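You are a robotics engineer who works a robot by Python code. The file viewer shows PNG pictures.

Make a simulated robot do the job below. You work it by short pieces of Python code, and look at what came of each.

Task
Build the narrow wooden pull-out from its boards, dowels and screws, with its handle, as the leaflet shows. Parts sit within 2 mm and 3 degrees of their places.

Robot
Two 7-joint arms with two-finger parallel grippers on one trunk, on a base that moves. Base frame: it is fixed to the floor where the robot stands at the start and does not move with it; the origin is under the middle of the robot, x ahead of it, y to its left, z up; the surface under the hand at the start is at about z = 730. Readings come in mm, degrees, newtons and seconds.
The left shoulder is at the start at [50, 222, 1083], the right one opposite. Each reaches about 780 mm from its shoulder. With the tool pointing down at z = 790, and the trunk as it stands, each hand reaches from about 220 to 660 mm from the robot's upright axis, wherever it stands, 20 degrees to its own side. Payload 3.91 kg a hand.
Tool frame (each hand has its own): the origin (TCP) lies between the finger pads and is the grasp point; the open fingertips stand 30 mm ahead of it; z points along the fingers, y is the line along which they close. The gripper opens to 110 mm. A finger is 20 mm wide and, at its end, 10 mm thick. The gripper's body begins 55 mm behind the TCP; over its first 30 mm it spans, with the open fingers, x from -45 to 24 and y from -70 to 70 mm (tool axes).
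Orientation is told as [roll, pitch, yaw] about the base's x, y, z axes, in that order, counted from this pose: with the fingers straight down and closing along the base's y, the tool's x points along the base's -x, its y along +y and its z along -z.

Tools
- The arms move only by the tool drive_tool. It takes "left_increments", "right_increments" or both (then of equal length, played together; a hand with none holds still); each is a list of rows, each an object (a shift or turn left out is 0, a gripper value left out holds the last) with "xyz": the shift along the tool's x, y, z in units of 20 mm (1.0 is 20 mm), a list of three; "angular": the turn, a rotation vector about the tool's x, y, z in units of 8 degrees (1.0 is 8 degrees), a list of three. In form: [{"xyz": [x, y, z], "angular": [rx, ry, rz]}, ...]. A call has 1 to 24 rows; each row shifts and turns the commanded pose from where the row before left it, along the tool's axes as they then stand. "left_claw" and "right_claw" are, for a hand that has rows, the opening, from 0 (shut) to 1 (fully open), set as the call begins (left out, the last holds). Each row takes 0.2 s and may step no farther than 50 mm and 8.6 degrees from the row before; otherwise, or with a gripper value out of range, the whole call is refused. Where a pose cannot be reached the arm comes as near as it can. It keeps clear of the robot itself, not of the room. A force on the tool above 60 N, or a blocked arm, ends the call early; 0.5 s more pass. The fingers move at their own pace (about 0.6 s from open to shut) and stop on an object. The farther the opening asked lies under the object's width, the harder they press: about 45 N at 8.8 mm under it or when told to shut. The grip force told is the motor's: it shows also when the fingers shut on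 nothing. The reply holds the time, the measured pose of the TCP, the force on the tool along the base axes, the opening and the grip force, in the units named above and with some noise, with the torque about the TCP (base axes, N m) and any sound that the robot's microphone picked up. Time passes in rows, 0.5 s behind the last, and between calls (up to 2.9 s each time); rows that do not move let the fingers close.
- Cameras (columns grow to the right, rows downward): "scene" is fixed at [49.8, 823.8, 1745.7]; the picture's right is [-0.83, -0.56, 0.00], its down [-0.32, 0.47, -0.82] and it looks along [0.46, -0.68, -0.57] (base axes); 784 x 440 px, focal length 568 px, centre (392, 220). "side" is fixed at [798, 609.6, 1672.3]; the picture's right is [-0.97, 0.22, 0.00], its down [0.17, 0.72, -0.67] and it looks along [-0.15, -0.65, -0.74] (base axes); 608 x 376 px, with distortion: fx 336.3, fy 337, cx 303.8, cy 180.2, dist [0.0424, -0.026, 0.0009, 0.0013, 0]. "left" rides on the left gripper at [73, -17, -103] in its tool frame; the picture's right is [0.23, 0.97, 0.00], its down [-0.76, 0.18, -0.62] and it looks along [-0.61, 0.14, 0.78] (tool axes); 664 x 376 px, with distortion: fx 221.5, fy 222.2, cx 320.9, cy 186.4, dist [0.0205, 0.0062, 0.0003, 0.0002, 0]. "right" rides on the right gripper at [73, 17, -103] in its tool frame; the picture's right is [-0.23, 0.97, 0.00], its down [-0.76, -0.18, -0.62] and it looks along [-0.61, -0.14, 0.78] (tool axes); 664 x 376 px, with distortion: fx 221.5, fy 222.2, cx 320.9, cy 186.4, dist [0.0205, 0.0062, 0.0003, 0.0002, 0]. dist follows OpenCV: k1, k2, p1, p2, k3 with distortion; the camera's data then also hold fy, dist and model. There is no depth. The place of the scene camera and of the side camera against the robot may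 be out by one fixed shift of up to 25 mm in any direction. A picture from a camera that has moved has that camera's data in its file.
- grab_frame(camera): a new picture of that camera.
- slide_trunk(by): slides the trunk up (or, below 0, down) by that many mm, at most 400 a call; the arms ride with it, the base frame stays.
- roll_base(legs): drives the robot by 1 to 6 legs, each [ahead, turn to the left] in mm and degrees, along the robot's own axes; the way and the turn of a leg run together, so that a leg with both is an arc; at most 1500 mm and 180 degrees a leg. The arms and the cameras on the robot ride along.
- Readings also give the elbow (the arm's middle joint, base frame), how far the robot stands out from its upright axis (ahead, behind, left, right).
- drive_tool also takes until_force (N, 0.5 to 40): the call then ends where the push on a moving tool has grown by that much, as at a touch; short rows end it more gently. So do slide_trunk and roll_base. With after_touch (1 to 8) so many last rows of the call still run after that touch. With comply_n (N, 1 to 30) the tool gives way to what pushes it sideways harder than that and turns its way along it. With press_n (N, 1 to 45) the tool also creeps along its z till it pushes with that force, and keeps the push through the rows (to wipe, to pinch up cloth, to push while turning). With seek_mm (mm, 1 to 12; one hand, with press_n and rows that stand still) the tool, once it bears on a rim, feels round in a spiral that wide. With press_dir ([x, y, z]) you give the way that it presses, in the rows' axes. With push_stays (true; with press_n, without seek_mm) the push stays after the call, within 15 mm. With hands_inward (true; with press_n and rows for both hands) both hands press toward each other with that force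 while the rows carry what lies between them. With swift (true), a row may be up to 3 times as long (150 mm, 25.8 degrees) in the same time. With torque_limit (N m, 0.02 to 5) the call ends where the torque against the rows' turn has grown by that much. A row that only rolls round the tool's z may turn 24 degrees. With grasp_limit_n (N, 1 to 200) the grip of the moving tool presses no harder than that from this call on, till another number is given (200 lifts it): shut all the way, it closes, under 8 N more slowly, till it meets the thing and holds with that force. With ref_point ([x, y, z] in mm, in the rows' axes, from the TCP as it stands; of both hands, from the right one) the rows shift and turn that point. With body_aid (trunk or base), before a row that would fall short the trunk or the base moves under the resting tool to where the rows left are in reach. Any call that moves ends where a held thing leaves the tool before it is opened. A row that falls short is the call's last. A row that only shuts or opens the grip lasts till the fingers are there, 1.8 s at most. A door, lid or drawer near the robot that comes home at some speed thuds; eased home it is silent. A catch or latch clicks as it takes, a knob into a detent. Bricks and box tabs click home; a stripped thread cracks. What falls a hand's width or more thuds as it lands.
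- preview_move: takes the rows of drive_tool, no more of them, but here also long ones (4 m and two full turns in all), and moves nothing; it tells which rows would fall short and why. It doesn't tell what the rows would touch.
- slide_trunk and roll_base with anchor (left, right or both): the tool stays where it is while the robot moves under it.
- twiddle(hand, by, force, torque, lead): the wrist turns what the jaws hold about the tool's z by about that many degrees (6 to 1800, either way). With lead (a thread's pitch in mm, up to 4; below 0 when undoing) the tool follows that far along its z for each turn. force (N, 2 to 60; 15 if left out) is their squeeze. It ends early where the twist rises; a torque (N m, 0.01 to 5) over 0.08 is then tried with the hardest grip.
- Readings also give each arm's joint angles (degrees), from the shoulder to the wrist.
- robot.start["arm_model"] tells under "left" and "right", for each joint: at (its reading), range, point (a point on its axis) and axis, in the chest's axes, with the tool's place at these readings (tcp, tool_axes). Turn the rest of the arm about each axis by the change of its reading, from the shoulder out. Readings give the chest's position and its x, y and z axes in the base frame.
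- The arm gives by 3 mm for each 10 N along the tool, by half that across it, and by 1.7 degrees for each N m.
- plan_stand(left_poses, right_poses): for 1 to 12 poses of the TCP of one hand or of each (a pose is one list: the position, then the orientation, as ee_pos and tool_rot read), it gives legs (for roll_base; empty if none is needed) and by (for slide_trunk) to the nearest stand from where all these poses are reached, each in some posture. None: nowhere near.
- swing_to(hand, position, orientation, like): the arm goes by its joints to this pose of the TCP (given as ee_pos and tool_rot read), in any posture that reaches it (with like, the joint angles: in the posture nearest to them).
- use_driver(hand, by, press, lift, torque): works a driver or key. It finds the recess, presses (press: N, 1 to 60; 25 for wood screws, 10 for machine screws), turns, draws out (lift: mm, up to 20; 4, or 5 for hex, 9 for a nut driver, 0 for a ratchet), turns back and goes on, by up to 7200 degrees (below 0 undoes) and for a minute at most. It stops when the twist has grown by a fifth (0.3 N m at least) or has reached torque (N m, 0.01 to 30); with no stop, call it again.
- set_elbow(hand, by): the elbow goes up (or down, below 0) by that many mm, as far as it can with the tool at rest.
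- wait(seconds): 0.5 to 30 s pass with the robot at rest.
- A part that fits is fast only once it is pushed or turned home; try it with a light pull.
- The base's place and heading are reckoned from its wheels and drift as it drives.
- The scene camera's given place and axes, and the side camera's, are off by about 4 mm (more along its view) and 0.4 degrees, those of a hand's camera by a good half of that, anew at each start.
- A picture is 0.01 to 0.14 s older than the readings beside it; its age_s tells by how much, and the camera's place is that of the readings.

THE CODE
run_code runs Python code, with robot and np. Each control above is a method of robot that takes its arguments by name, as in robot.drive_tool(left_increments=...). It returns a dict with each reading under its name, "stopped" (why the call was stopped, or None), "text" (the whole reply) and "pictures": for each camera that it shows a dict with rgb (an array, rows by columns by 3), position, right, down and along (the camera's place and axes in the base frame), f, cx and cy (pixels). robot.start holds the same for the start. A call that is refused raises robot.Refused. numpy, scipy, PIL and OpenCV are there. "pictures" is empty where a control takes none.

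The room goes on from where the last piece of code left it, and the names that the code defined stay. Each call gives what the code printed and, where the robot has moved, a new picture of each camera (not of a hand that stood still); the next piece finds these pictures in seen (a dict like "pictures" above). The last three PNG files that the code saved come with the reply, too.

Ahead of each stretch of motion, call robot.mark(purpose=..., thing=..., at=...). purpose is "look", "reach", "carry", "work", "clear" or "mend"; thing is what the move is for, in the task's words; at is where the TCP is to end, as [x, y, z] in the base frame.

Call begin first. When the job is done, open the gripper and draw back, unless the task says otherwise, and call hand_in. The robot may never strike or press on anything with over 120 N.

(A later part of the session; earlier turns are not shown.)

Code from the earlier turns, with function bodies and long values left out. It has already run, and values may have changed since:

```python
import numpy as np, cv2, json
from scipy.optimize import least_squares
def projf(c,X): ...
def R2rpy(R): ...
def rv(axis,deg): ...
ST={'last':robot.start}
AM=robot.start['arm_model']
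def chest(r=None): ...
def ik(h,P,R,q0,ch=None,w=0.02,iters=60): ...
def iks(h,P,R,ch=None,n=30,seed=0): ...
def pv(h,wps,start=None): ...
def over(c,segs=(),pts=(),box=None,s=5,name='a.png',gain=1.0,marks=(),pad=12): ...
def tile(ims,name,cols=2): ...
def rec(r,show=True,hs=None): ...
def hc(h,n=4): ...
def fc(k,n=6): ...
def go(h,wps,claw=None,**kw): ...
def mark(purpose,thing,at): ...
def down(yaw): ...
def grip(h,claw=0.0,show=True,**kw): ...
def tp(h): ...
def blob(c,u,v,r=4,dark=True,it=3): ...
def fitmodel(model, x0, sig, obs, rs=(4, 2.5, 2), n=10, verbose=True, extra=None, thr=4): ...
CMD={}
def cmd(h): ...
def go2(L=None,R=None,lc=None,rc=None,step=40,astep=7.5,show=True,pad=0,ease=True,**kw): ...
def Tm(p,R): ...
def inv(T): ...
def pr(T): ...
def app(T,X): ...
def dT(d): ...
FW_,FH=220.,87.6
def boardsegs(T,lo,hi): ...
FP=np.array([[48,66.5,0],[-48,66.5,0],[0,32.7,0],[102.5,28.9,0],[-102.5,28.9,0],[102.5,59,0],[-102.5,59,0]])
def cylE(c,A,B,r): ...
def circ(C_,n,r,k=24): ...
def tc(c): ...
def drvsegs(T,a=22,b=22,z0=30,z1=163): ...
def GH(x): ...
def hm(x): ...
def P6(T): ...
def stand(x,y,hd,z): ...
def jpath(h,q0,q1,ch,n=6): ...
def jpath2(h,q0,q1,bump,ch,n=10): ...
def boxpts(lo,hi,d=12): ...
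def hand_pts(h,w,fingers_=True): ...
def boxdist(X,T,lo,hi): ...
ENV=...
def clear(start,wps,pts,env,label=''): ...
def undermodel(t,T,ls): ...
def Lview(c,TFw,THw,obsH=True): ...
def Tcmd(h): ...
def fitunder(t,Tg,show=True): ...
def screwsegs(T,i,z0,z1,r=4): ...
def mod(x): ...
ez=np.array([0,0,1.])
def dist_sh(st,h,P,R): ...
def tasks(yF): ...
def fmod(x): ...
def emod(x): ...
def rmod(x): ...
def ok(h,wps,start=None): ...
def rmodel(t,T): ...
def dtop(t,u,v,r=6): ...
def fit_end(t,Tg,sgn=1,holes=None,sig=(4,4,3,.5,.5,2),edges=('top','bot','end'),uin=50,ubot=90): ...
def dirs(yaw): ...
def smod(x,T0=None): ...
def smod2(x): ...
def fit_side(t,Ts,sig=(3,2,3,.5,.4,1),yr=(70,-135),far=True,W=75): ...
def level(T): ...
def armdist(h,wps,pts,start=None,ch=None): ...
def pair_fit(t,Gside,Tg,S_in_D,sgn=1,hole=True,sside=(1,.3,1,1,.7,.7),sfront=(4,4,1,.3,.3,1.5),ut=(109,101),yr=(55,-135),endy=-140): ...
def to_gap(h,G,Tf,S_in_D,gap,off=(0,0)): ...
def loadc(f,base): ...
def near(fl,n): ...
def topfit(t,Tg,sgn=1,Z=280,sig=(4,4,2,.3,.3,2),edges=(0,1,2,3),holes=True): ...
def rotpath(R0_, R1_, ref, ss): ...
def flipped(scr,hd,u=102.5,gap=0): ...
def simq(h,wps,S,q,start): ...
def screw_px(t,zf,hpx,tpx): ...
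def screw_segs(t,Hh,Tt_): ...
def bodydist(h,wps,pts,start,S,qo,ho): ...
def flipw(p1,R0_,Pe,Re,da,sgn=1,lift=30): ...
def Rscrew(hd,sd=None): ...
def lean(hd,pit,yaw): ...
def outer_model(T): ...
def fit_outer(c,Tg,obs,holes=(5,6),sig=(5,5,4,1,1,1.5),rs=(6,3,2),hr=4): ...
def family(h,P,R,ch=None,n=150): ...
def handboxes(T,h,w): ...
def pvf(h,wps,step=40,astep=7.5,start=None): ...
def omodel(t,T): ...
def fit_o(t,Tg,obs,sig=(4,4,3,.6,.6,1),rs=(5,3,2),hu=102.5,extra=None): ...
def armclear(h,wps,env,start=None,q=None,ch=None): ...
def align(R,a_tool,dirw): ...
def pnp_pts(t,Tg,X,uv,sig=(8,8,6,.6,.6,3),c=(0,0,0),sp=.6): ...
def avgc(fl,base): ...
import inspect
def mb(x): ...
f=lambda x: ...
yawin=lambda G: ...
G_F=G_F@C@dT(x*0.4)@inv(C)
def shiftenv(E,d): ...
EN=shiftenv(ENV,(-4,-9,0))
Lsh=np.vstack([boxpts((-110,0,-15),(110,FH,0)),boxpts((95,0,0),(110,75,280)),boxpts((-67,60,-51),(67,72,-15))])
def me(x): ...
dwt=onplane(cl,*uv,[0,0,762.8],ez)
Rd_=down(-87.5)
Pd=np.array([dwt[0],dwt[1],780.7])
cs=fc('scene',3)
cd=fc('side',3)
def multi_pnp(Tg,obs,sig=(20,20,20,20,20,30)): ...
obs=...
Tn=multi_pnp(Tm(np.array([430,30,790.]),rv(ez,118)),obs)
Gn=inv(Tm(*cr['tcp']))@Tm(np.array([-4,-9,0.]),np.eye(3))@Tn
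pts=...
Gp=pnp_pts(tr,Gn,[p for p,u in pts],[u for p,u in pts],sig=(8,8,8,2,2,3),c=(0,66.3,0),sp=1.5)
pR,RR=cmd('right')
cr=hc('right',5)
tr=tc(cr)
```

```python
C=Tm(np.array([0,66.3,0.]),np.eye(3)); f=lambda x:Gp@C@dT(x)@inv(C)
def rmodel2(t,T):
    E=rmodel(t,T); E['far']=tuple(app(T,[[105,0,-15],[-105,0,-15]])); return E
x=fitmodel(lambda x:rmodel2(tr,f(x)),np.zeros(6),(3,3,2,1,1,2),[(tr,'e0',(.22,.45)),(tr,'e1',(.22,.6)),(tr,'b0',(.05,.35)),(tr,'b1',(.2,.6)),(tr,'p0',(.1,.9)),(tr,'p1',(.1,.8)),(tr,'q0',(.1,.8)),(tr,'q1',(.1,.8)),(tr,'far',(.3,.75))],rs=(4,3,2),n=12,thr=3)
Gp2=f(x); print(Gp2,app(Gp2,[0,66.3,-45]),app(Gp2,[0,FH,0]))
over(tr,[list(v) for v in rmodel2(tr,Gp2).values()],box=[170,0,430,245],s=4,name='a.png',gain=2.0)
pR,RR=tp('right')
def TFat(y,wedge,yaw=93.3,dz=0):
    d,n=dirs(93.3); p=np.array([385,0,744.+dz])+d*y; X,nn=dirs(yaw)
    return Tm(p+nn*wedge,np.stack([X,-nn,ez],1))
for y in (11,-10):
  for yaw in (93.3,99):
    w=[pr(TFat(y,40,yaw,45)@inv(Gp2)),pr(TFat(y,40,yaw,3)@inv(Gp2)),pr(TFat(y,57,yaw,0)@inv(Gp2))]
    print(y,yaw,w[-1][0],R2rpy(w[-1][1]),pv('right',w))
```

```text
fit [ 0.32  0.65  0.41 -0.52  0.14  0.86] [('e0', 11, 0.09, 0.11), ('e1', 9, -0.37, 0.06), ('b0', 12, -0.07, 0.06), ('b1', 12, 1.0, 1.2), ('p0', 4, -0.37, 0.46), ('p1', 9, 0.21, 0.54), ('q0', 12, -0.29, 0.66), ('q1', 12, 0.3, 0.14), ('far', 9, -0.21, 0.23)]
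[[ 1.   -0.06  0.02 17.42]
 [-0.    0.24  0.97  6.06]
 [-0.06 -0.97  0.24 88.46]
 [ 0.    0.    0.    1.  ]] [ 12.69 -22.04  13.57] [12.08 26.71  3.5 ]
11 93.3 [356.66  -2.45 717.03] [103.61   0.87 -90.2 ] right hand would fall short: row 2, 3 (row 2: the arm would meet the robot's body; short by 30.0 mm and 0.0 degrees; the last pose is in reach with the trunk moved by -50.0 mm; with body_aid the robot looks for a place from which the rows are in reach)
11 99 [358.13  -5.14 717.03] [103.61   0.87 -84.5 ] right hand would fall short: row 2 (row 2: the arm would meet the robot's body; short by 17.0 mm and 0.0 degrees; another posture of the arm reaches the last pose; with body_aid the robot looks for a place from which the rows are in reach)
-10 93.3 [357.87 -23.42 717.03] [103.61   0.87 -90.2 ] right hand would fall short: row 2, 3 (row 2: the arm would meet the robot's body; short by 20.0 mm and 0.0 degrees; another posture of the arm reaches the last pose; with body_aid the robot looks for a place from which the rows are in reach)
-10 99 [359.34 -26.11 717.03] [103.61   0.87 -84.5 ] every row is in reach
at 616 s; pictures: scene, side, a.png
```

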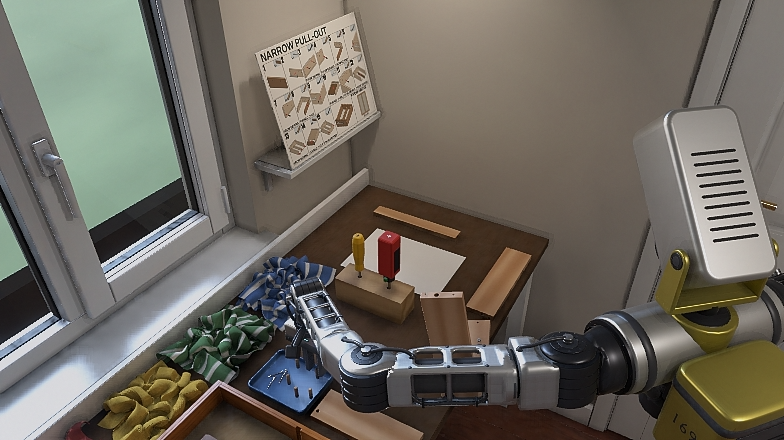

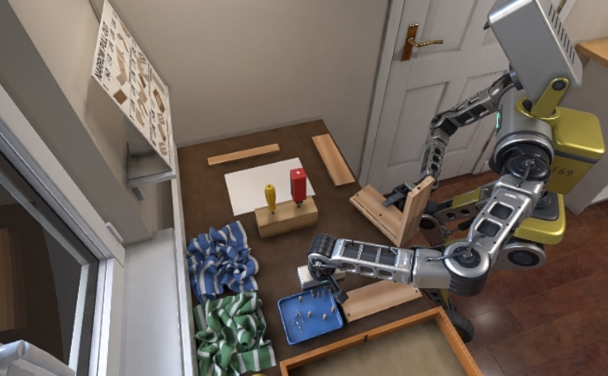

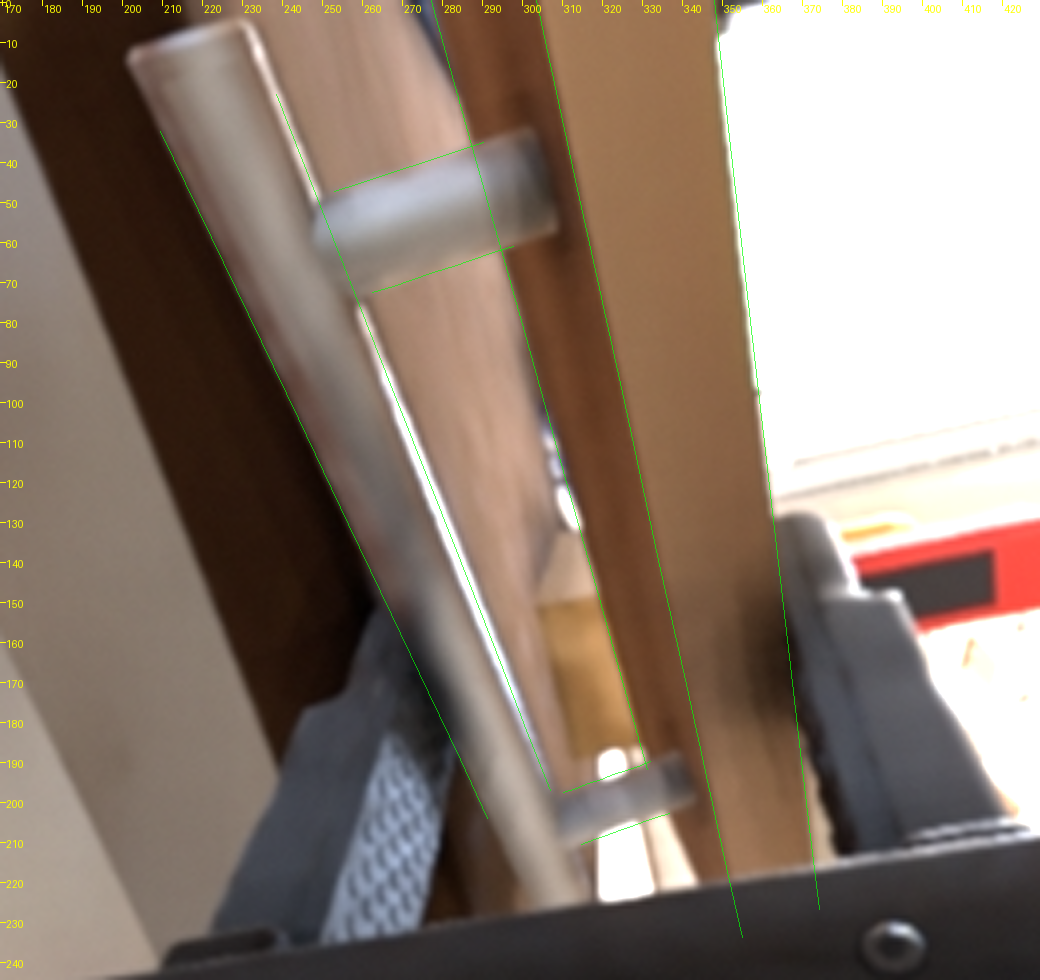

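```python
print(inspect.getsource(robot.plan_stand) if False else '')
S_in_D2=Tm(np.array([-110,37.5,140.]),np.stack([[0,-1,0],[0,0,1],[-1,0,0]],1).astype(float)); print(np.linalg.det(S_in_D2[:3,:3]))
d2,n2=dirs(93.6)
TS2=Tm(np.array([458.6,-291,744.]),np.stack([np.cross(-d2,ez),-d2,ez],1))
def Gside(al,yc=-10.92,h=18.19):
    s,c=np.sin(np.radians(al)),np.cos(np.radians(al)); return Tm(np.array([0,yc,h]),np.stack([[0,c,-s],[1,0,0],[0,-s,-c]],1))
print(Gside(28))
TFt=TFat(5,58)
Rp=[P6(TFat(5,40,93.3,3)@inv(Gp2)),P6(TFat(5,58)@inv(Gp2)),P6(TS2@Gside(28)),P6(TFt@S_in_D2@Gside(28)),P6(TFt@Tm(np.array([0,0,50.]),np.eye(3))@S_in_D2@Gside(28))]
Lp_=[P6(Tm(app(TFt,FP[4])+[0,0,35],down(-87)))]
print(np.round(Rp,1),np.round(Lp_,1))
for a,b in((Lp_,Rp),(Lp_,Rp[:2]),(Lp_,Rp[2:]),(Lp_+[P6(Tm(Pd,Rd_))],Rp)):
    r=robot.plan_stand(left_poses=a,right_poses=b); print({k:v for k,v in r.items() if k in('legs','by','text')})
```

```text
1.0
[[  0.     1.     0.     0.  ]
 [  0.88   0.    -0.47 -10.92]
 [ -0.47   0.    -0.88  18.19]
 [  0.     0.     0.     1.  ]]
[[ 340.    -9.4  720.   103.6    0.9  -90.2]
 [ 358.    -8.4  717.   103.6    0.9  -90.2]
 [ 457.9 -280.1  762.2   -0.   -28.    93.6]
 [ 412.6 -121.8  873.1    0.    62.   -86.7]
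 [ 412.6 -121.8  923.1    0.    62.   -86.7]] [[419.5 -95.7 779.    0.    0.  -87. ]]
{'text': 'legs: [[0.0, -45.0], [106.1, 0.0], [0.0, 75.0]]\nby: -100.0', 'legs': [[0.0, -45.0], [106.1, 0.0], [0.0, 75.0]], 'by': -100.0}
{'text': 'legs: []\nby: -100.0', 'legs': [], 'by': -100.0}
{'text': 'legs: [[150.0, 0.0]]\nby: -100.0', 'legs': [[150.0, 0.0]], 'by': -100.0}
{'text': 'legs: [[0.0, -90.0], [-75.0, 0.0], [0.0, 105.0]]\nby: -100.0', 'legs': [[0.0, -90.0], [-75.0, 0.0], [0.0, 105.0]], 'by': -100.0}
at 618 s; pictures: scene, side
```

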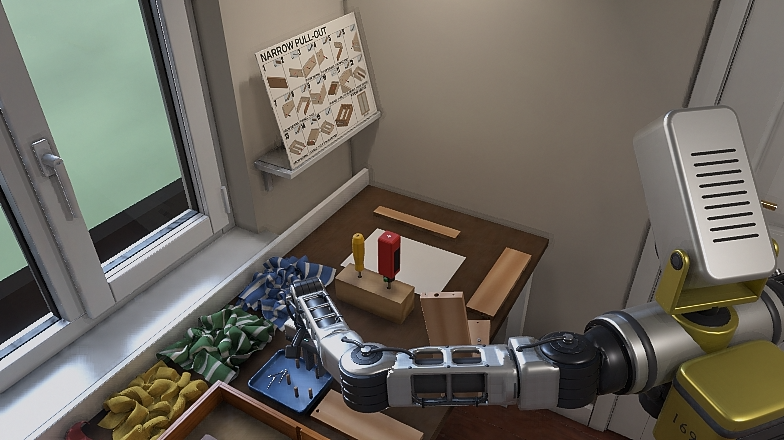

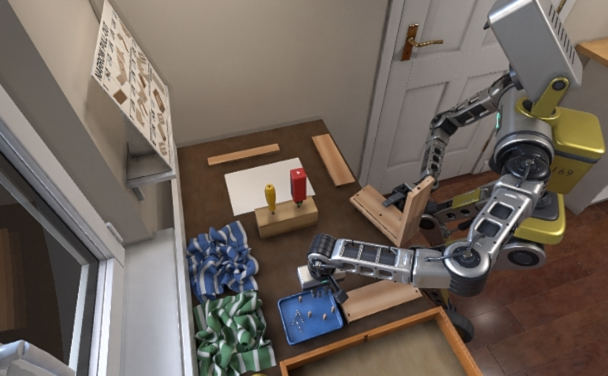

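```python
Tpick=TS2@Gside(28); Tplace=TFt@S_in_D2@Gside(28); up=lambda T,d:Tm(np.array([0,0,d],float),np.eye(3))@T
qR=np.array(ST['last']['right_joint angles'])
for S in [(-17,52,-10,1056),(-17,52,0,1056),(-2,-53,-7,1056),(-2,-53,-7,976),(60,-6,-37,1056),(103,-38,-37,1056),(103,-38,-37,976),(40,10,-15,1056),(40,10,-15,976)]:
    ch=stand(*S); print(S)
    for nm,T in(('pick',Tpick),('place',Tplace),('hover',up(Tplace,50))):
        o=iks('right',*pr(T),ch,25)
        o=[x for x in o if x[1][5]<0]
        print('   ',nm,[(int(m),q.round().astype(int).tolist(),e.round().astype(int).tolist()) for m,q,e in o[:2]])
print(AM['right']['range'])
```

```text
(-17, 52, -10, 1056)
    pick [(23, [56, 37, -50, 62, 86, -91, -88], [175, -376, 930]), (21, [55, 36, -46, 62, 83, -93, -88], [175, -371, 923])]
    place [(17, [38, 23, -20, 87, 96, -98, 115], [157, -318, 851]), (12, [37, 19, -14, 87, 92, -102, 116], [160, -299, 842])]
    hover [(14, [43, 23, -18, 89, 98, -101, 123], [175, -318, 867]), (13, [43, 22, -17, 89, 98, -101, 123], [175, -316, 865])]
(-17, 52, 0, 1056)
    pick [(26, [44, 53, -41, 74, 91, -89, -84], [176, -400, 931]), (23, [41, 51, -35, 74, 87, -92, -84], [176, -393, 919])]
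    place [(20, [27, 34, -9, 97, 100, -95, 118], [163, -335, 844]), (2, [116, -11, 145, 97, -96, -101, 18], [305, -124, 1168])]
    hover [(16, [32, 34, -7, 99, 102, -98, 126], [183, -334, 856]), (2, [124, -11, 145, 99, -99, -102, 22], [287, -122, 1205])]
(-2, -53, -7, 1056)
    pick [(44, [68, 44, -80, 82, 102, -71, -70], [208, -497, 974]), (30, [52, 39, -53, 82, 86, -85, -69], [196, -476, 915])]
    place [(19, [31, 11, -18, 99, 83, -96, 126], [181, -352, 815]), (7, [29, 0, -7, 99, 72, -107, 123], [180, -297, 805])]
    hover [(11, [36, 6, -12, 101, 81, -104, 133], [205, -328, 826]), (5, [35, 0, -7, 101, 75, -110, 131], [205, -298, 822])]
(-2, -53, -7, 976)
    pick [(34, [73, 46, -73, 86, 102, -81, -63], [208, -503, 915]), (23, [59, 40, -52, 86, 91, -92, -62], [207, -485, 866])]
    place [(8, [39, 3, -10, 101, 80, -107, 137], [220, -318, 758]), (6, [39, 2, -9, 101, 79, -109, 137], [220, -309, 757])]
    hover [(5, [132, 29, -142, 101, -157, -48, 75], [211, -437, 1143]), (4, [46, 1, -8, 101, 82, -111, 144], [247, -310, 784])]
(60, -6, -37, 1056)
    pick [(31, [78, 8, -96, 56, 113, -75, -89], [185, -407, 995]), (22, [62, 5, -61, 56, 80, -92, -87], [175, -381, 924])]
    place [(10, [40, -9, -32, 81, 82, -105, 115], [160, -289, 842]), (8, [39, -10, -30, 81, 80, -106, 114], [160, -282, 840])]
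    hover [(13, [47, -6, -36, 83, 91, -101, 122], [173, -317, 868]), (6, [43, -12, -28, 83, 82, -109, 122], [178, -284, 858])]
(103, -38, -37, 1056)
    pick [(37, [70, 16, -84, 76, 98, -77, -75], [191, -461, 958]), (20, [54, 11, -59, 76, 77, -94, -76], [183, -424, 892])]
    place [(10, [32, -8, -35, 95, 80, -104, 122], [174, -306, 815]), (8, [30, -10, -33, 95, 78, -107, 121], [175, -295, 813])]
    hover [(8, [37, -10, -33, 97, 83, -107, 130], [197, -307, 832]), (6, [36, -12, -31, 97, 81, -108, 129], [198, -299, 831])]
(103, -38, -37, 976)
    pick [(30, [77, 17, -80, 80, 103, -84, -69], [194, -471, 913]), (18, [65, 13, -62, 80, 89, -96, -68], [195, -449, 862])]
    place [(7, [40, -12, -32, 98, 85, -107, 134], [211, -310, 766]), (6, [40, -12, -31, 98, 84, -108, 134], [212, -306, 765])]
    hover [(5, [47, -15, -29, 97, 88, -109, 141], [236, -311, 793]), (5, [126, 7, -126, 97, -158, -53, 73], [194, -411, 1141])]
(40, 10, -15, 1056)
    pick [(36, [64, 42, -73, 80, 99, -78, -77], [188, -452, 959]), (25, [51, 37, -51, 80, 85, -90, -77], [182, -430, 911])]
    place [(18, [32, 17, -22, 100, 92, -96, 123], [174, -340, 824]), (5, [29, 5, -11, 100, 81, -109, 122], [180, -281, 805])]
    hover [(15, [38, 15, -20, 102, 94, -100, 131], [196, -337, 838]), (4, [35, 5, -10, 102, 85, -111, 131], [204, -288, 823])]
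(40, 10, -15, 976)
    pick [(33, [77, 45, -79, 84, 107, -82, -72], [191, -465, 928]), (18, [59, 39, -50, 84, 91, -96, -70], [192, -442, 864])]
    place [(12, [41, 13, -18, 102, 94, -103, 135], [212, -330, 768]), (4, [39, 6, -11, 102, 88, -111, 135], [219, -295, 758])]
    hover [(7, [47, 9, -14, 102, 95, -108, 142], [241, -317, 789]), (3, [46, 5, -10, 102, 92, -112, 143], [245, -299, 785])]
[[-66.0, 170.0], [-23.0, 147.0], [-147.0, 147.0], [2.0, 144.0], [-164.0, 164.0], [-115.0, 115.0], [-172.0, 172.0]]
at 618 s; pictures: none, as the robot has not moved
```

```python
pR,RR=tp('right'); hd=np.array([np.cos(np.radians(-37.1)),np.sin(np.radians(-37.1)),0])
for b in (40,55,70):
    w=[pr(TFat(8,38,93.3,48)@inv(Gp2)),pr(TFat(8,38,93.3,3)@inv(Gp2)),pr(TFat(8,58)@inv(Gp2))]
    w=[(p+hd*b,R_) for p,R_ in w]; print(b,pvf('right',w,start=(pR,RR)))
TFt=TFat(8,58)
def denv(T,side2=False,panel=False):
    E={'front':(T,(-110,0,-15),(110,FH,0)),'handle':(T,(-68,60,-51),(68,73,-15)),'side1':(T,(95,0,0),(110,75,280))}
    if side2: E['side2']=(T,(-110,0,0),(-95,75,280))
    if panel: E['panel']=(T,(-101,9,0),(101,12.5,286))
    return E
Tr_=TFt@inv(Gp2)
env={**denv(TFt),**{k:EN[k] for k in('red','yellow','block')},**handboxes(Tr_,'right',53)}
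Ph=app(TFt,FP[4])+[0,0,32+30+18]
qL=np.array(ST['last']['left_joint angles'])
for S in [(-17-55*.8,52+55*.6,-37,1056),(8,57,-5,1056)]:
    ch=stand(*S); st=(Pd+[-44,33,50],Rd_)
    q0=ik('left',*st,qL,ch)[0]
    wL=[(np.array([570,150,900.]),Rd_),(np.array([545,20,915.]),Rd_),(np.array([480,-70,890.]),Rd_),(Ph,Rd_),(Ph-[0,0,45],Rd_)]
    clear(st,wL,hand_pts('left',8),env,'L'); armclear('left',wL,env,st,q0,ch)
```

```text
40 every row is in reach
55 every row is in reach
70 every row is in reach
  clear L {'front': (5, [419, -93, 779]), 'handle': (36, [419, -93, 779]), 'side1': (45, [519, -16, 905]), 'red': (15, [545, 20, 915])}
  arm axis {'side1': 5} [ 80.  33. -91.  86.  82. -83.   4.] [ 405.  193. 1009.]
  clear L {'front': (5, [419, -93, 779]), 'handle': (36, [419, -93, 779]), 'side1': (45, [519, -16, 905]), 'red': (15, [545, 20, 915])}
  arm axis {'side1': 7} [ 81.  -8. -95.  68.  83. -83.  -6.] [ 358.  187. 1007.]
at 620 s; pictures: scene, side
```

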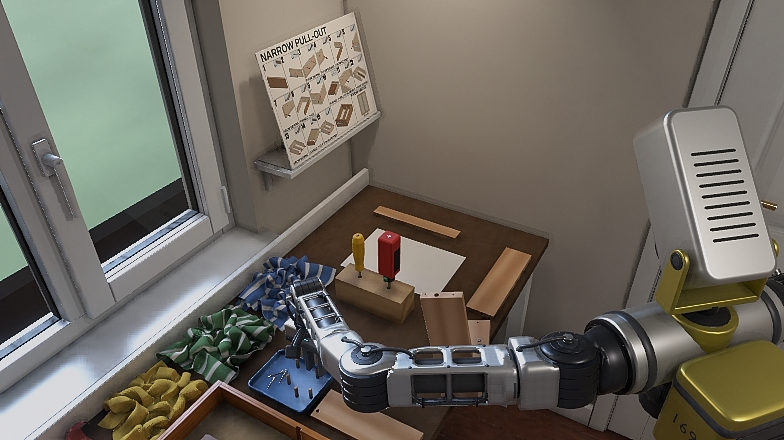

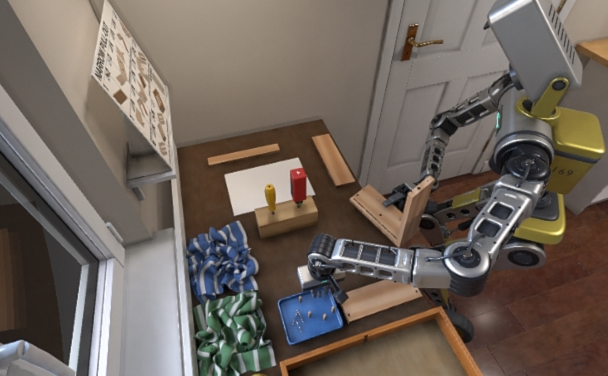

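```python
def armd(h,J,env):
    X=np.vstack([J[1]+(J[3]-J[1])*np.linspace(0,1,14)[:,None],J[3]+(J[5]-J[3])*np.linspace(0,1,14)[:,None]])
    return {n:int(boxdist(X,T,lo,hi).min()) for n,(T,lo,hi) in env.items()}
for S in [(-17-45*.8,52+45*.6,-37,1056),(-17-45*.8,52+45*.6,-37,1156),(8,57,-5,1056),(8,57,-5,1156),(20,30,-15,1156),(20,30,-15,1216)]:
    ch=stand(*S); print(S); seen_=set(); out=[]
    for m,q,e in iks('left',Ph-[0,0,50],Rd_,ch,80):
        if q[5]>0 or q[0]<0: continue
        k=int(e[2]//30)
        if k in seen_: continue
        seen_.add(k); J=ik('left',Ph-[0,0,50],Rd_,q,ch)[3]
        out.append((int(e[2]),q.round().astype(int).tolist(),e.round().astype(int).tolist(),int(m),armd('left',J,denv(TFt))['side1']))
    for o in sorted(out): print('   ',o)
```

```text
(-53.0, 79.0, -37, 1056)
    (892, [51, 25, -50, 89, 53, -107, -5], [366, 182, 893], 8, 0)
    (935, [61, 31, -66, 89, 65, -97, 1], [391, 193, 935], 17, -1)
    (1019, [82, 34, -96, 89, 84, -79, 6], [415, 191, 1020], 35, 1)
    (1113, [105, 25, -130, 89, 107, -58, 3], [404, 154, 1113], 16, 50)
    (1149, [112, 18, -144, 89, 120, -48, -2], [385, 126, 1150], 3, 82)
(-53.0, 79.0, -37, 1156)
    (904, [27, -12, 1, 79, -12, -106, -49], [201, 87, 905], 9, 114)
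    (943, [39, 19, -45, 79, 39, -97, -14], [325, 179, 943], 17, 10)
    (960, [43, 23, -53, 79, 46, -94, -10], [342, 186, 960], 21, 2)
    (1017, [58, 29, -78, 79, 64, -81, -1], [382, 189, 1018], 33, 1)
    (1081, [75, 29, -104, 79, 80, -67, 3], [404, 171, 1081], 42, 26)
    (1144, [90, 22, -130, 79, 99, -51, 4], [404, 132, 1144], 16, 76)
    (1175, [97, 14, -145, 79, 114, -41, 0], [391, 102, 1176], 2, 104)
(8, 57, -5, 1056)
    (873, [45, -21, -45, 67, 20, -112, -29], [269, 137, 874], 2, 58)
    (909, [58, -12, -64, 67, 47, -104, -16], [316, 171, 909], 10, 18)
    (1010, [82, -8, -97, 67, 85, -81, -6], [359, 186, 1011], 14, 2)
    (1067, [94, -12, -115, 67, 104, -68, -7], [356, 170, 1067], 11, 17)
    (1086, [98, -14, -121, 67, 112, -63, -9], [351, 160, 1087], 8, 32)
(8, 57, -5, 1156)
    (951, [39, -21, -46, 56, 15, -96, -33], [247, 139, 951], 2, 71)
    (977, [49, -14, -67, 56, 40, -90, -22], [290, 165, 977], 8, 36)
    (1059, [71, -12, -105, 56, 80, -71, -11], [339, 168, 1060], 10, 14)
    (1082, [77, -14, -114, 56, 91, -66, -10], [343, 159, 1083], 8, 30)
    (1118, [85, -19, -130, 56, 109, -56, -12], [340, 138, 1118], 3, 58)
(20, 30, -15, 1156)
    (912, [32, -4, -45, 79, 20, -104, -25], [280, 155, 912], 10, 45)
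    (944, [43, 4, -62, 79, 39, -97, -13], [330, 181, 944], 17, 7)
    (1048, [69, 8, -100, 79, 72, -74, 2], [400, 183, 1048], 31, 4)
    (1084, [77, 6, -111, 79, 81, -66, 4], [409, 170, 1084], 29, 28)
    (1129, [87, 1, -126, 79, 94, -55, 5], [410, 144, 1130], 21, 64)
    (1156, [93, -4, -135, 79, 104, -47, 3], [403, 122, 1156], 12, 87)
    (1173, [96, -8, -141, 79, 113, -42, 1], [395, 104, 1174], 5, 102)
(20, 30, -15, 1216)
    (977, [35, -1, -56, 69, 28, -91, -22], [293, 167, 978], 22, 33)
    (990, [39, 2, -63, 69, 35, -88, -17], [312, 174, 990], 25, 19)
    (1074, [62, 5, -101, 69, 67, -69, -2], [381, 171, 1074], 28, 21)
    (1097, [68, 4, -110, 69, 75, -63, 0], [391, 162, 1097], 26, 38)
    (1142, [78, -2, -127, 69, 91, -52, 2], [398, 133, 1143], 19, 75)
    (1183, [87, -11, -145, 69, 112, -39, -2], [388, 92, 1183], 2, 111)
at 620 s; pictures: none, as the robot has not moved
```

```python
cl=hc('left',6); tl=tc(cl); CMD['left']=cl['tcp']
zt=cl['tcp'][0][2]-762.8
print(zt,projf(tl,[[0,0,zt],[0,0,zt+29.5]]))
def mdw(x):
    A=np.array([x[0],x[1],zt+3]);B=np.array([x[0],x[1],zt+26]); a,b=cylE(tl,A,B,4); return {'a':a,'b':b}
x=fitmodel(mdw,[0,0],(1,3),[(tl,'a',(.05,.95)),(tl,'b',(.05,.95))],rs=(3,2),n=10,thr=2)
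over(tl,[circ([x[0],x[1],zt],ez,4),circ([x[0],x[1],zt+29.5],ez,4)]+[list(v) for v in mdw(x).values()],box=[300,125,350,175],s=14,name='a.png',gain=1.6)
print(app(inv(Tm(*cl['tcp'])),dwt))
```

```text
26.667864396102914 [[323.9  157.51]
 [323.61 137.39]]
fit [-1.74 -0.54] [('a', 10, -0.26, 0.3), ('b', 10, 0.2, 0.09)]
[-0.28  0.14 26.67]
at 623 s; pictures: a.png
```

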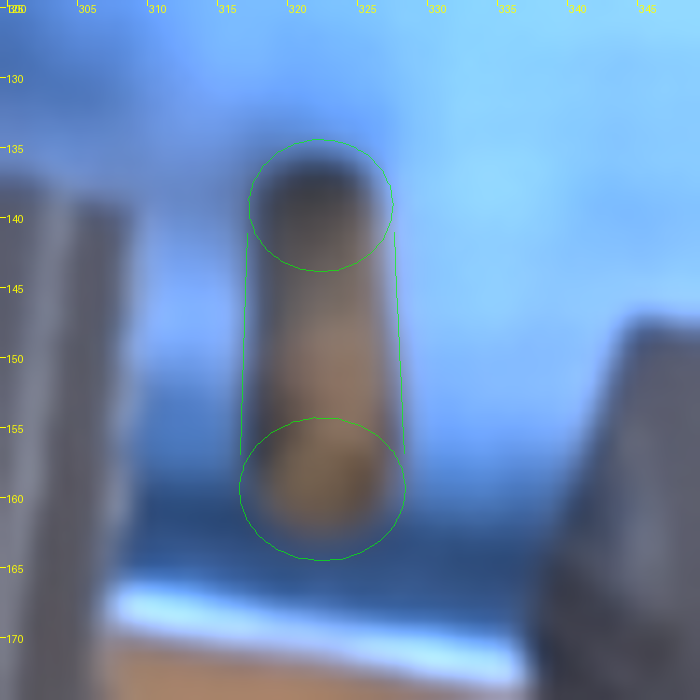

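```python
p,R_=cmd('left'); pg=p+R_@np.array([-0.8,-0.7,9.0])
mark('reach','dowel',pg)
go('left',[(pg,R_)],show=False)
grip('left',0.0,grasp_limit_n=200)
pR,RR=tp('right'); CMD['right']=(pR,RR)
mark('carry','dowel',pg+[0,0,70])
go2(L=[(pg+[0,0,70],R_)],R=[(pR+[-3,0,8],RR)],step=30)
assert 5<ST['last']['left_grip_width']<8
mark('mend','front with side',pR+[-39,27,8])
rec(robot.roll_base(legs=[[-45,0]])); CMD.clear()
```

```text
t=624.6 stopped=None
  L p=[654.3 225.8 780.7] rpy=[  0.4   0.2 -87.3] F=[-0.7, -0.5, -0.2] T=[-0.04, 0.01, 0.0] w=6.4 g=45.1 q=[78, 74, -91, 70, 91, -77, -54] el=[406, 362, 1035]
  | stops so far: 2, the hardest at 65 N
t=626.2 stopped=None
  L p=[652.2 225.8 851.9] rpy=[  0.2   0.3 -87.5] F=[0.0, -0.4, 0.7] T=[0.01, 0.0, 0.03] w=6.4 g=45.2 q=[84, 76, -86, 73, 89, -88, -53] el=[403, 368, 1048]
  R p=[354.4   5.4 774.8] rpy=[ 93.5  -1.6 -69.9] F=[-0.7, -0.5, -5.1] T=[-0.37, 0.13, 0.0] w=53.1 g=44.7 q=[36, 11, -97, 97, -71, -37, -164] el=[7, -289, 816]
  | stops so far: 2, the hardest at 65 N
  err left [ 0.72 -0.27 -1.48] 0.11
  err right [-1.04 -0.45  1.61] 0.07
t=627.5 stopped=None
  L p=[615.9 252.3 850.5] rpy=[  0.3   0.2 -87.5] F=[-0.5, 0.9, -0.2] T=[0.02, 0.02, 0.0] w=6.4 g=45.2 q=[84, 76, -86, 73, 89, -88, -53] el=[368, 399, 1049]
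  R p=[317.   31.5 774.8] rpy=[ 93.5  -1.5 -70. ] F=[-1.4, 0.7, -5.5] T=[-0.39, 0.1, -0.01] w=53.1 g=44.8 q=[36, 11, -97, 97, -71, -37, -164] el=[-31, -259, 820]
  | stops so far: 2, the hardest at 65 N
at 628 s; pictures: scene, right, left, side
```

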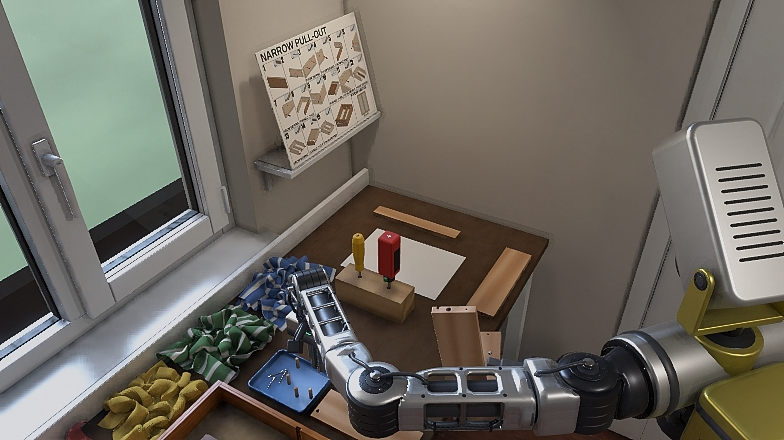

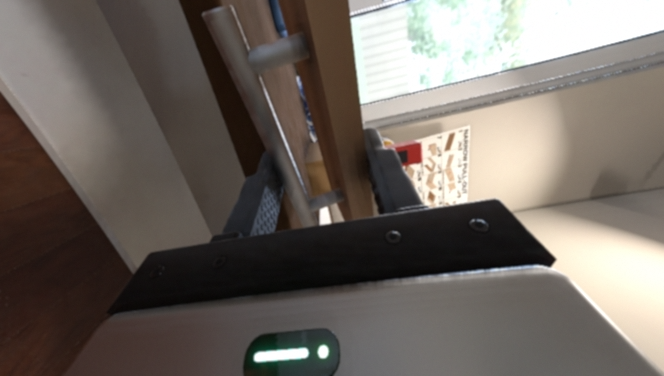

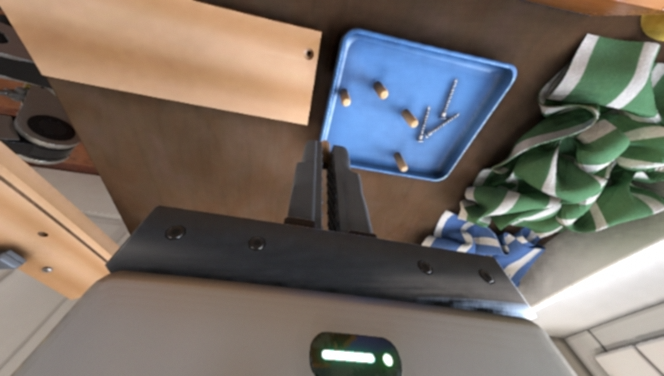

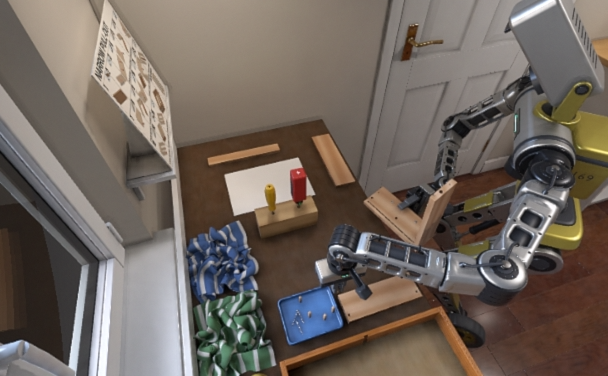

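```python
def TFat(y,wedge,yaw=93.3,dz=0,ex=388.):
    d,n=dirs(93.3); p=np.array([ex,0,744.+dz])+d*y; X,nn=dirs(yaw)
    return Tm(p+nn*wedge,np.stack([X,-nn,ez],1))
pR,RR=cmd('right')
w=[pr(TFat(8,36,93.3,30)@inv(Gp2)),pr(TFat(8,38,93.3,3)@inv(Gp2)),pr(TFat(8,58)@inv(Gp2))]
tabl={'table':(Tm(np.array([388,0,729.]),rv(ez,3.3)),(0,-540,-28),(680,900,0))}
clear((pR,RR),w[:2],np.vstack([app(Gp2,Lsh)]),{**EN,**tabl},'load'); clear((pR,RR),w[:2],hand_pts('right',53),tabl,'hand'); clear(w[1],w[2:],hand_pts('right',53),tabl,'hand')
print(bodydist('right',w,app(Gp2,Lsh),(pR,RR),chest(),np.array(ST['last']['left_joint angles']),'left'))
print(pvf('right',w))
assert ok('right',w)
mark('mend','front with side',w[0][0])
go('right',w[:1],pad=1)
cr=hc('right',6); tr=tc(cr); cs=fc('scene',6); cd=fc('side',6)
TFn=Tm(*cr['tcp'])@Gp2
Tg=Tm(np.array([-1,8,0.]),np.eye(3))@TFn
a=over(cd,boardsegs(Tg,(-110,0,-15),(110,FH,0))+boardsegs(Tg,(95,0,0),(110,75,280))+[app(ENV['table'][0],[[0,-300,0],[0,100,0]])],pts=app(Tg,FP),box=[335,150,465,265],s=7,name=None,gain=1.3)
b=over(cr,[list(v) for v in me([3,0,0]).values()]+[list(v) for v in rmodel2(cr,TFn).values()],box=[150,0,420,240],s=3.4,name=None,gain=2.2)
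tile([a,b],'a.png')
```

```text
clear load {'table': (3, [341, -7, 720]), 'sides': (54, [341, -7, 720])}
  clear hand {'table': (10, [340, -7, 729])}
  clear hand {'table': (2, [351, -6, 719])}
{'upper': 168, 'fore': 164, 'hand': 221, 'trunk': 336, 'head': 390}
every row is in reach
t=631.4 stopped=None
  R p=[339.7  -5.6 746.2] rpy=[103.4   0.2 -90.1] F=[0.5, 0.1, -5.8] T=[-0.29, 0.22, -0.02] w=53.1 g=45.1 q=[28, 3, -94, 78, -89, -57, -151] el=[-32, -205, 791]
  | stops so far: 2, the hardest at 65 N
  err right [-0.79 -1.07  0.81] 0.72
at 633 s; pictures: scene, right, side, a.png
```

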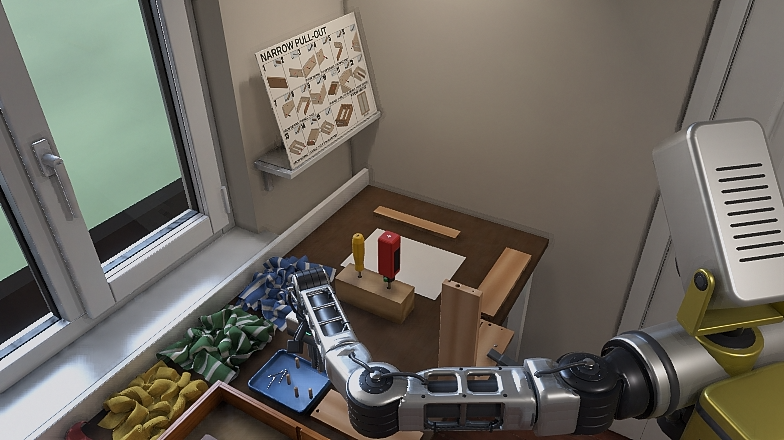

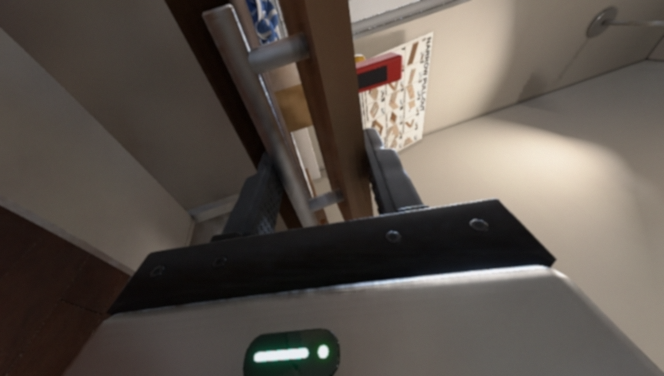

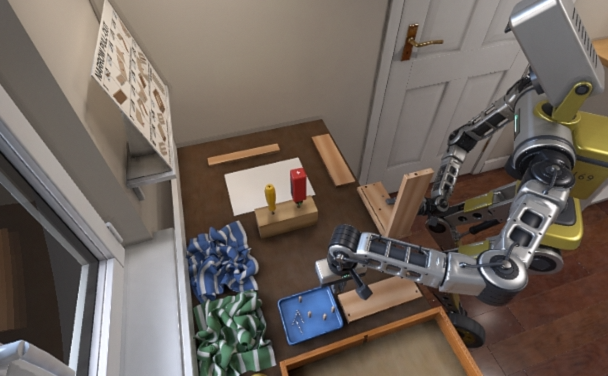

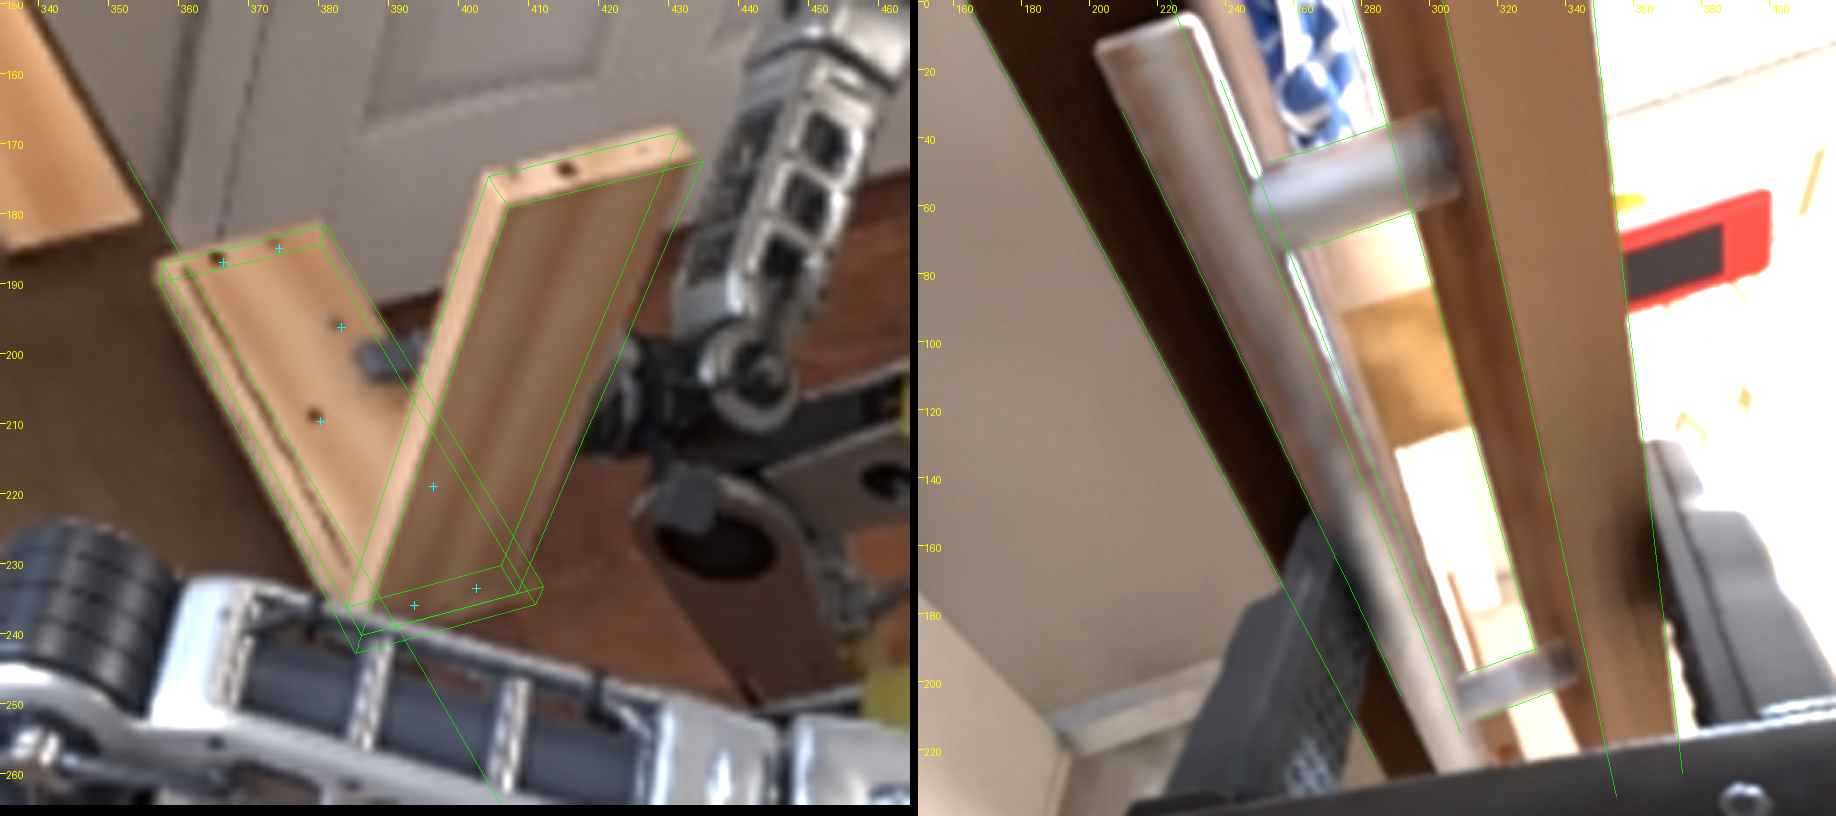

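```python
def dobs(Tg,lst):
    return [(c,X,blob(c,*(projf(c,app(Tg,X))[0]+np.array(o)),r)) for c,X,r,o in lst]
o1=(-.8,-.7)
obs=dobs(Tg,[(cd,FP[4],2,o1),(cd,FP[2],2,o1),(cd,[102.5,29.05,280],3,o1),(cd,[102.5,59.1,280],2,o1),(cs,[102.5,29.05,280],3,(0,0)),(cs,[102.5,59.1,280],2,(0,0)),(cs,FP[4],3,(0,0)),(cs,FP[6],2,(0,0))])
Tn=multi_pnp(Tg,obs,(8,8,5,3,3,3)); print(Tn,R2rpy(Tn[:3,:3]),'\nedge',app(inv(Tn),app(ENV['table'][0],[[0,-200,0],[0,0,0]])))
print(TFn)
```

```text
code42:9: RuntimeWarning: invalid value encountered in scalar divide
  u,v=(w*xx).sum()/w.sum(),(w*yy).sum()/w.sum()
Traceback (most recent call last):
  File "code228", line 4, in <module>
    obs=dobs(Tg,[(cd,FP[4],2,o1),(cd,FP[2],2,o1),(cd,[102.5,29.05,280],3,o1),(cd,[102.5,59.1,280],2,o1),(cs,[102.5,29.05,280],3,(0,0)),(cs,[102.5,59.1,280],2,(0,0)),(cs,FP[4],3,(0,0)),(cs,FP[6],2,(0,0))])
  File "code228", line 2, in dobs
    return [(c,X,blob(c,*(projf(c,app(Tg,X))[0]+np.array(o)),r)) for c,X,r,o in lst]
                 ~~~~^^^^^^^^^^^^^^^^^^^^^^^^^^^^^^^^^^^^^^^^^^
  File "code42", line 5, in blob
    x0,y0=int(round(u))-r-2,int(round(v))-r-2; P=im[max(y0,0):y0+2*r+5,max(x0,0):x0+2*r+5]; yy,xx=np.mgrid[max(y0,0):max(y0,0)+P.shape[0],max(x0,0):max(x0,0)+P.shape[1]]
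              ~~~~~^^^
ValueError: cannot convert float NaN to integer
at 633 s; pictures: none, as the robot has not moved
```

```python
def dmodel(T,s2=False):
    E={}
    def box(n,lo,hi):
        for ax in range(3):
            o=[a for a in range(3) if a!=ax]
            for i in(0,1):
                for j in(0,1):
                    A=np.array(lo,float);A[o[0]]=(lo,hi)[i][o[0]];A[o[1]]=(lo,hi)[j][o[1]];B=A.copy();B[ax]=hi[ax]
                    E['%s%s%d%d'%(n,'uwz'[ax],i,j)]=tuple(app(T,[A,B]))
    box('f',(-110,0,-15),(110,FH,0)); box('a',(95,0,0),(110,75,280)); box('b',(-110,0,0),(-95,75,280)); box('k',(-110,0,280),(110,75,295))
    return E
# names: board, axis along, then lo/hi of the other two axes in order u,w,z
ob=[(cd,'fu00',(.05,.85)),(cd,'fw01',(.1,.9)),(cd,'fu11',(.03,.3)),(cd,'az11',(.55,.97)),(cd,'az00',(.3,.95)),(cd,'aw01',(.1,.9)),(cd,'aw11',(.1,.9)),
    (cs,'az10',(.6,.97)),(cs,'aw11',(.1,.9)),(cs,'aw01',(.1,.45)),(cs,'fw01',(.5,.95)),(cs,'fu11',(.03,.2))]
x=fitmodel(lambda x:dmodel(Tg@dT(x)),np.zeros(6),(5,5,3,2,2,2),ob,rs=(3,2,1.5),n=12,thr=3); Tn=Tg@dT(x)
print(Tn,R2rpy(Tn[:3,:3]),'\nedge',app(inv(Tn),app(ENV['table'][0],[[0,-200,0],[0,0,0]])));print(TFn)
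a=over(cd,[list(dmodel(Tn)[k]) for c,k,t in ob if c is cd],box=[335,150,465,265],s=7,name=None,gain=1.3)
b=over(cs,[list(dmodel(Tn)[k]) for c,k,t in ob if c is cs],box=[420,265,550,380],s=7,name=None,gain=1.3)
tile([a,b],'a.png')
```

```text
fit [-3.11 -0.11 -1.69  0.33  0.1   0.99] [('fu00', 12, -0.0, 0.19), ('fw01', 12, -0.1, 0.43), ('fu11', 12, -0.02, 0.07), ('az11', 11, -0.08, 0.3), ('az00', 12, 0.16, 0.2), ('aw01', 12, -0.07, 0.43), ('aw11', 12, -0.09, 0.06), ('az10', 11, -0.02, 0.35), ('aw11', 11, 0.12, 0.05), ('aw01', 12, 0.04, 0.13), ('fw01', 12, 0.06, 0.1), ('fu11', 12, 0.02, 0.04)]
[[ -0.08  -1.     0.01 423.67]
 [  1.    -0.08   0.01  16.52]
 [ -0.01   0.01   1.   771.07]
 [  0.     0.     0.     1.  ]] [179.38  -0.78 -85.63] 
edge [[-113.01   33.9   -43.98]
 [  86.97   34.74  -41.27]]
[[ -0.06  -1.     0.   424.38]
 [  1.    -0.06   0.01  11.64]
 [ -0.01   0.     1.   772.73]
 [  0.     0.     0.     1.  ]]
at 633 s; pictures: a.png
```

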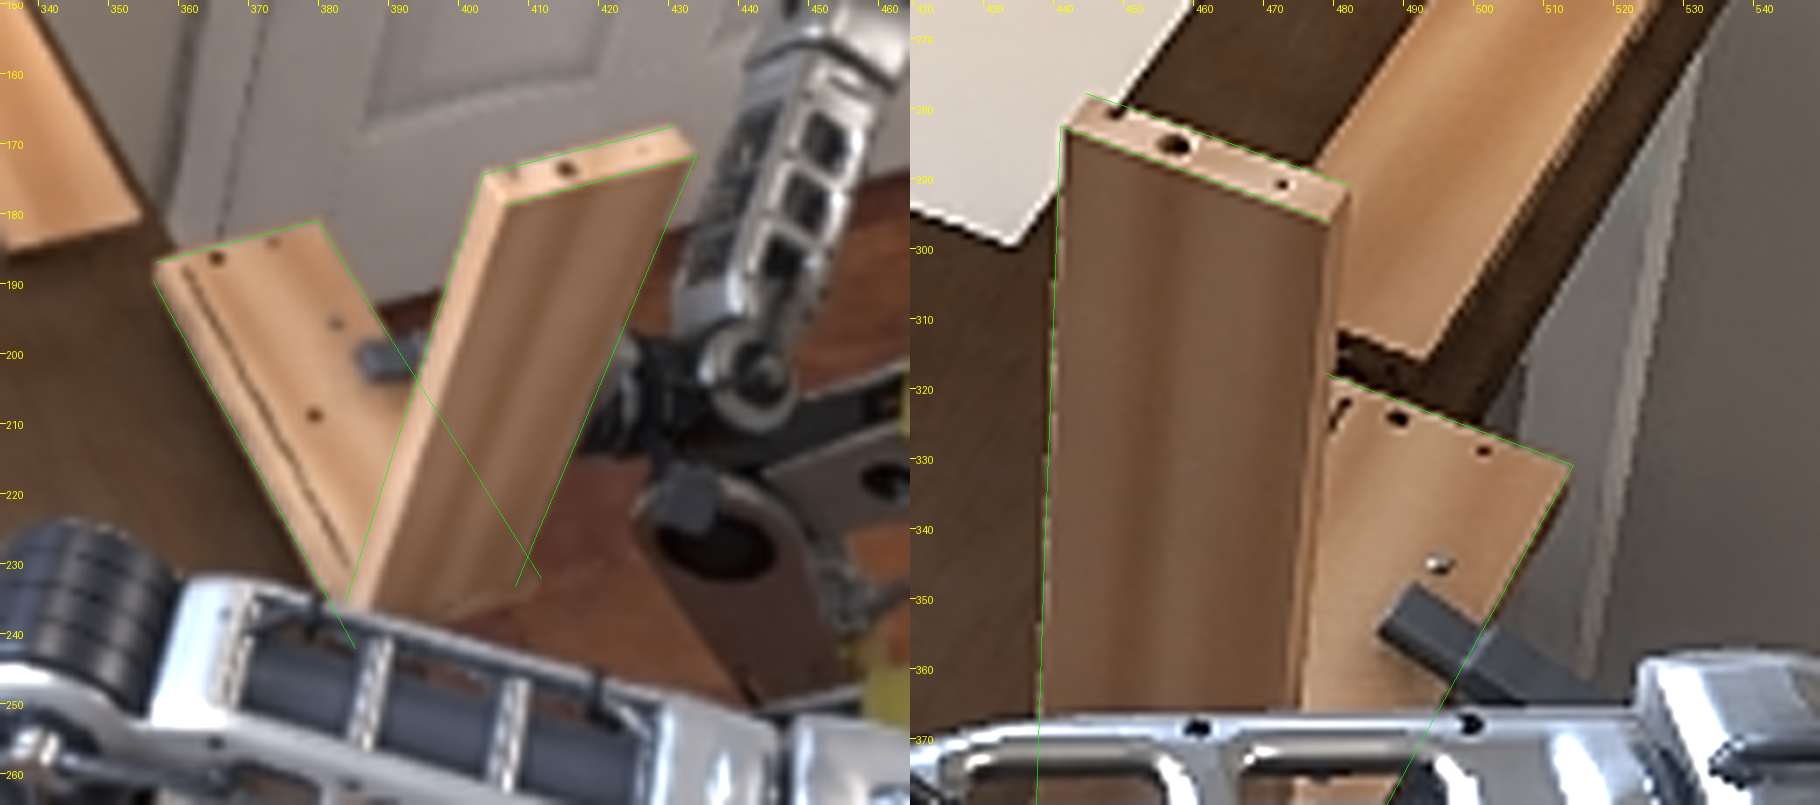

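```python
X_,n_=dirs(94.6)
def Tlev(wedge,dz):
    e0=app(ENV['table'][0],[0,0,0]); s=(Tn[:3,3]-e0)@X_; return Tm(np.r_[(e0+X_*s+n_*wedge)[:2],744+dz],np.stack([X_,-n_,ez],1))
sh=Tm(TFn[:3,3]-Tn[:3,3],np.eye(3))
tgt=lambda T:pr(sh@T@inv(Tn)@inv(sh)@Tcmd('right'))
w=[tgt(Tlev(36,8)),tgt(Tlev(41,2.2)),tgt(Tlev(58.5,1.5)),tgt(Tlev(58.5,-3))]
print([p.round(1) for p,_ in w],R2rpy(w[-1][1]))
assert ok('right',w)
mark('mend','front with side',w[2][0])
r=go('right',w,until_force=5,step=10)
```

```text
[array([340.4,  -6.5, 726.9]), array([345.3,  -6.1, 721.1]), array([362.8,  -4.7, 720.4]), array([362.8,  -4.7, 715.9])] [104.17   1.7  -89.95]
t=637.8 stopped=None
  R p=[364.5  -5.2 719.2] rpy=[104.3   1.2 -90.1] F=[-0.8, -0.7, 3.3] T=[-0.32, 0.07, -0.01] w=53.1 g=45.0 q=[29, -4, -96, 63, -93, -58, -140] el=[-11, -180, 797]
  | stops so far: 2, the hardest at 65 N
  err right [-1.71  0.48 -3.37] 0.55
at 638 s; pictures: scene, right, side
```

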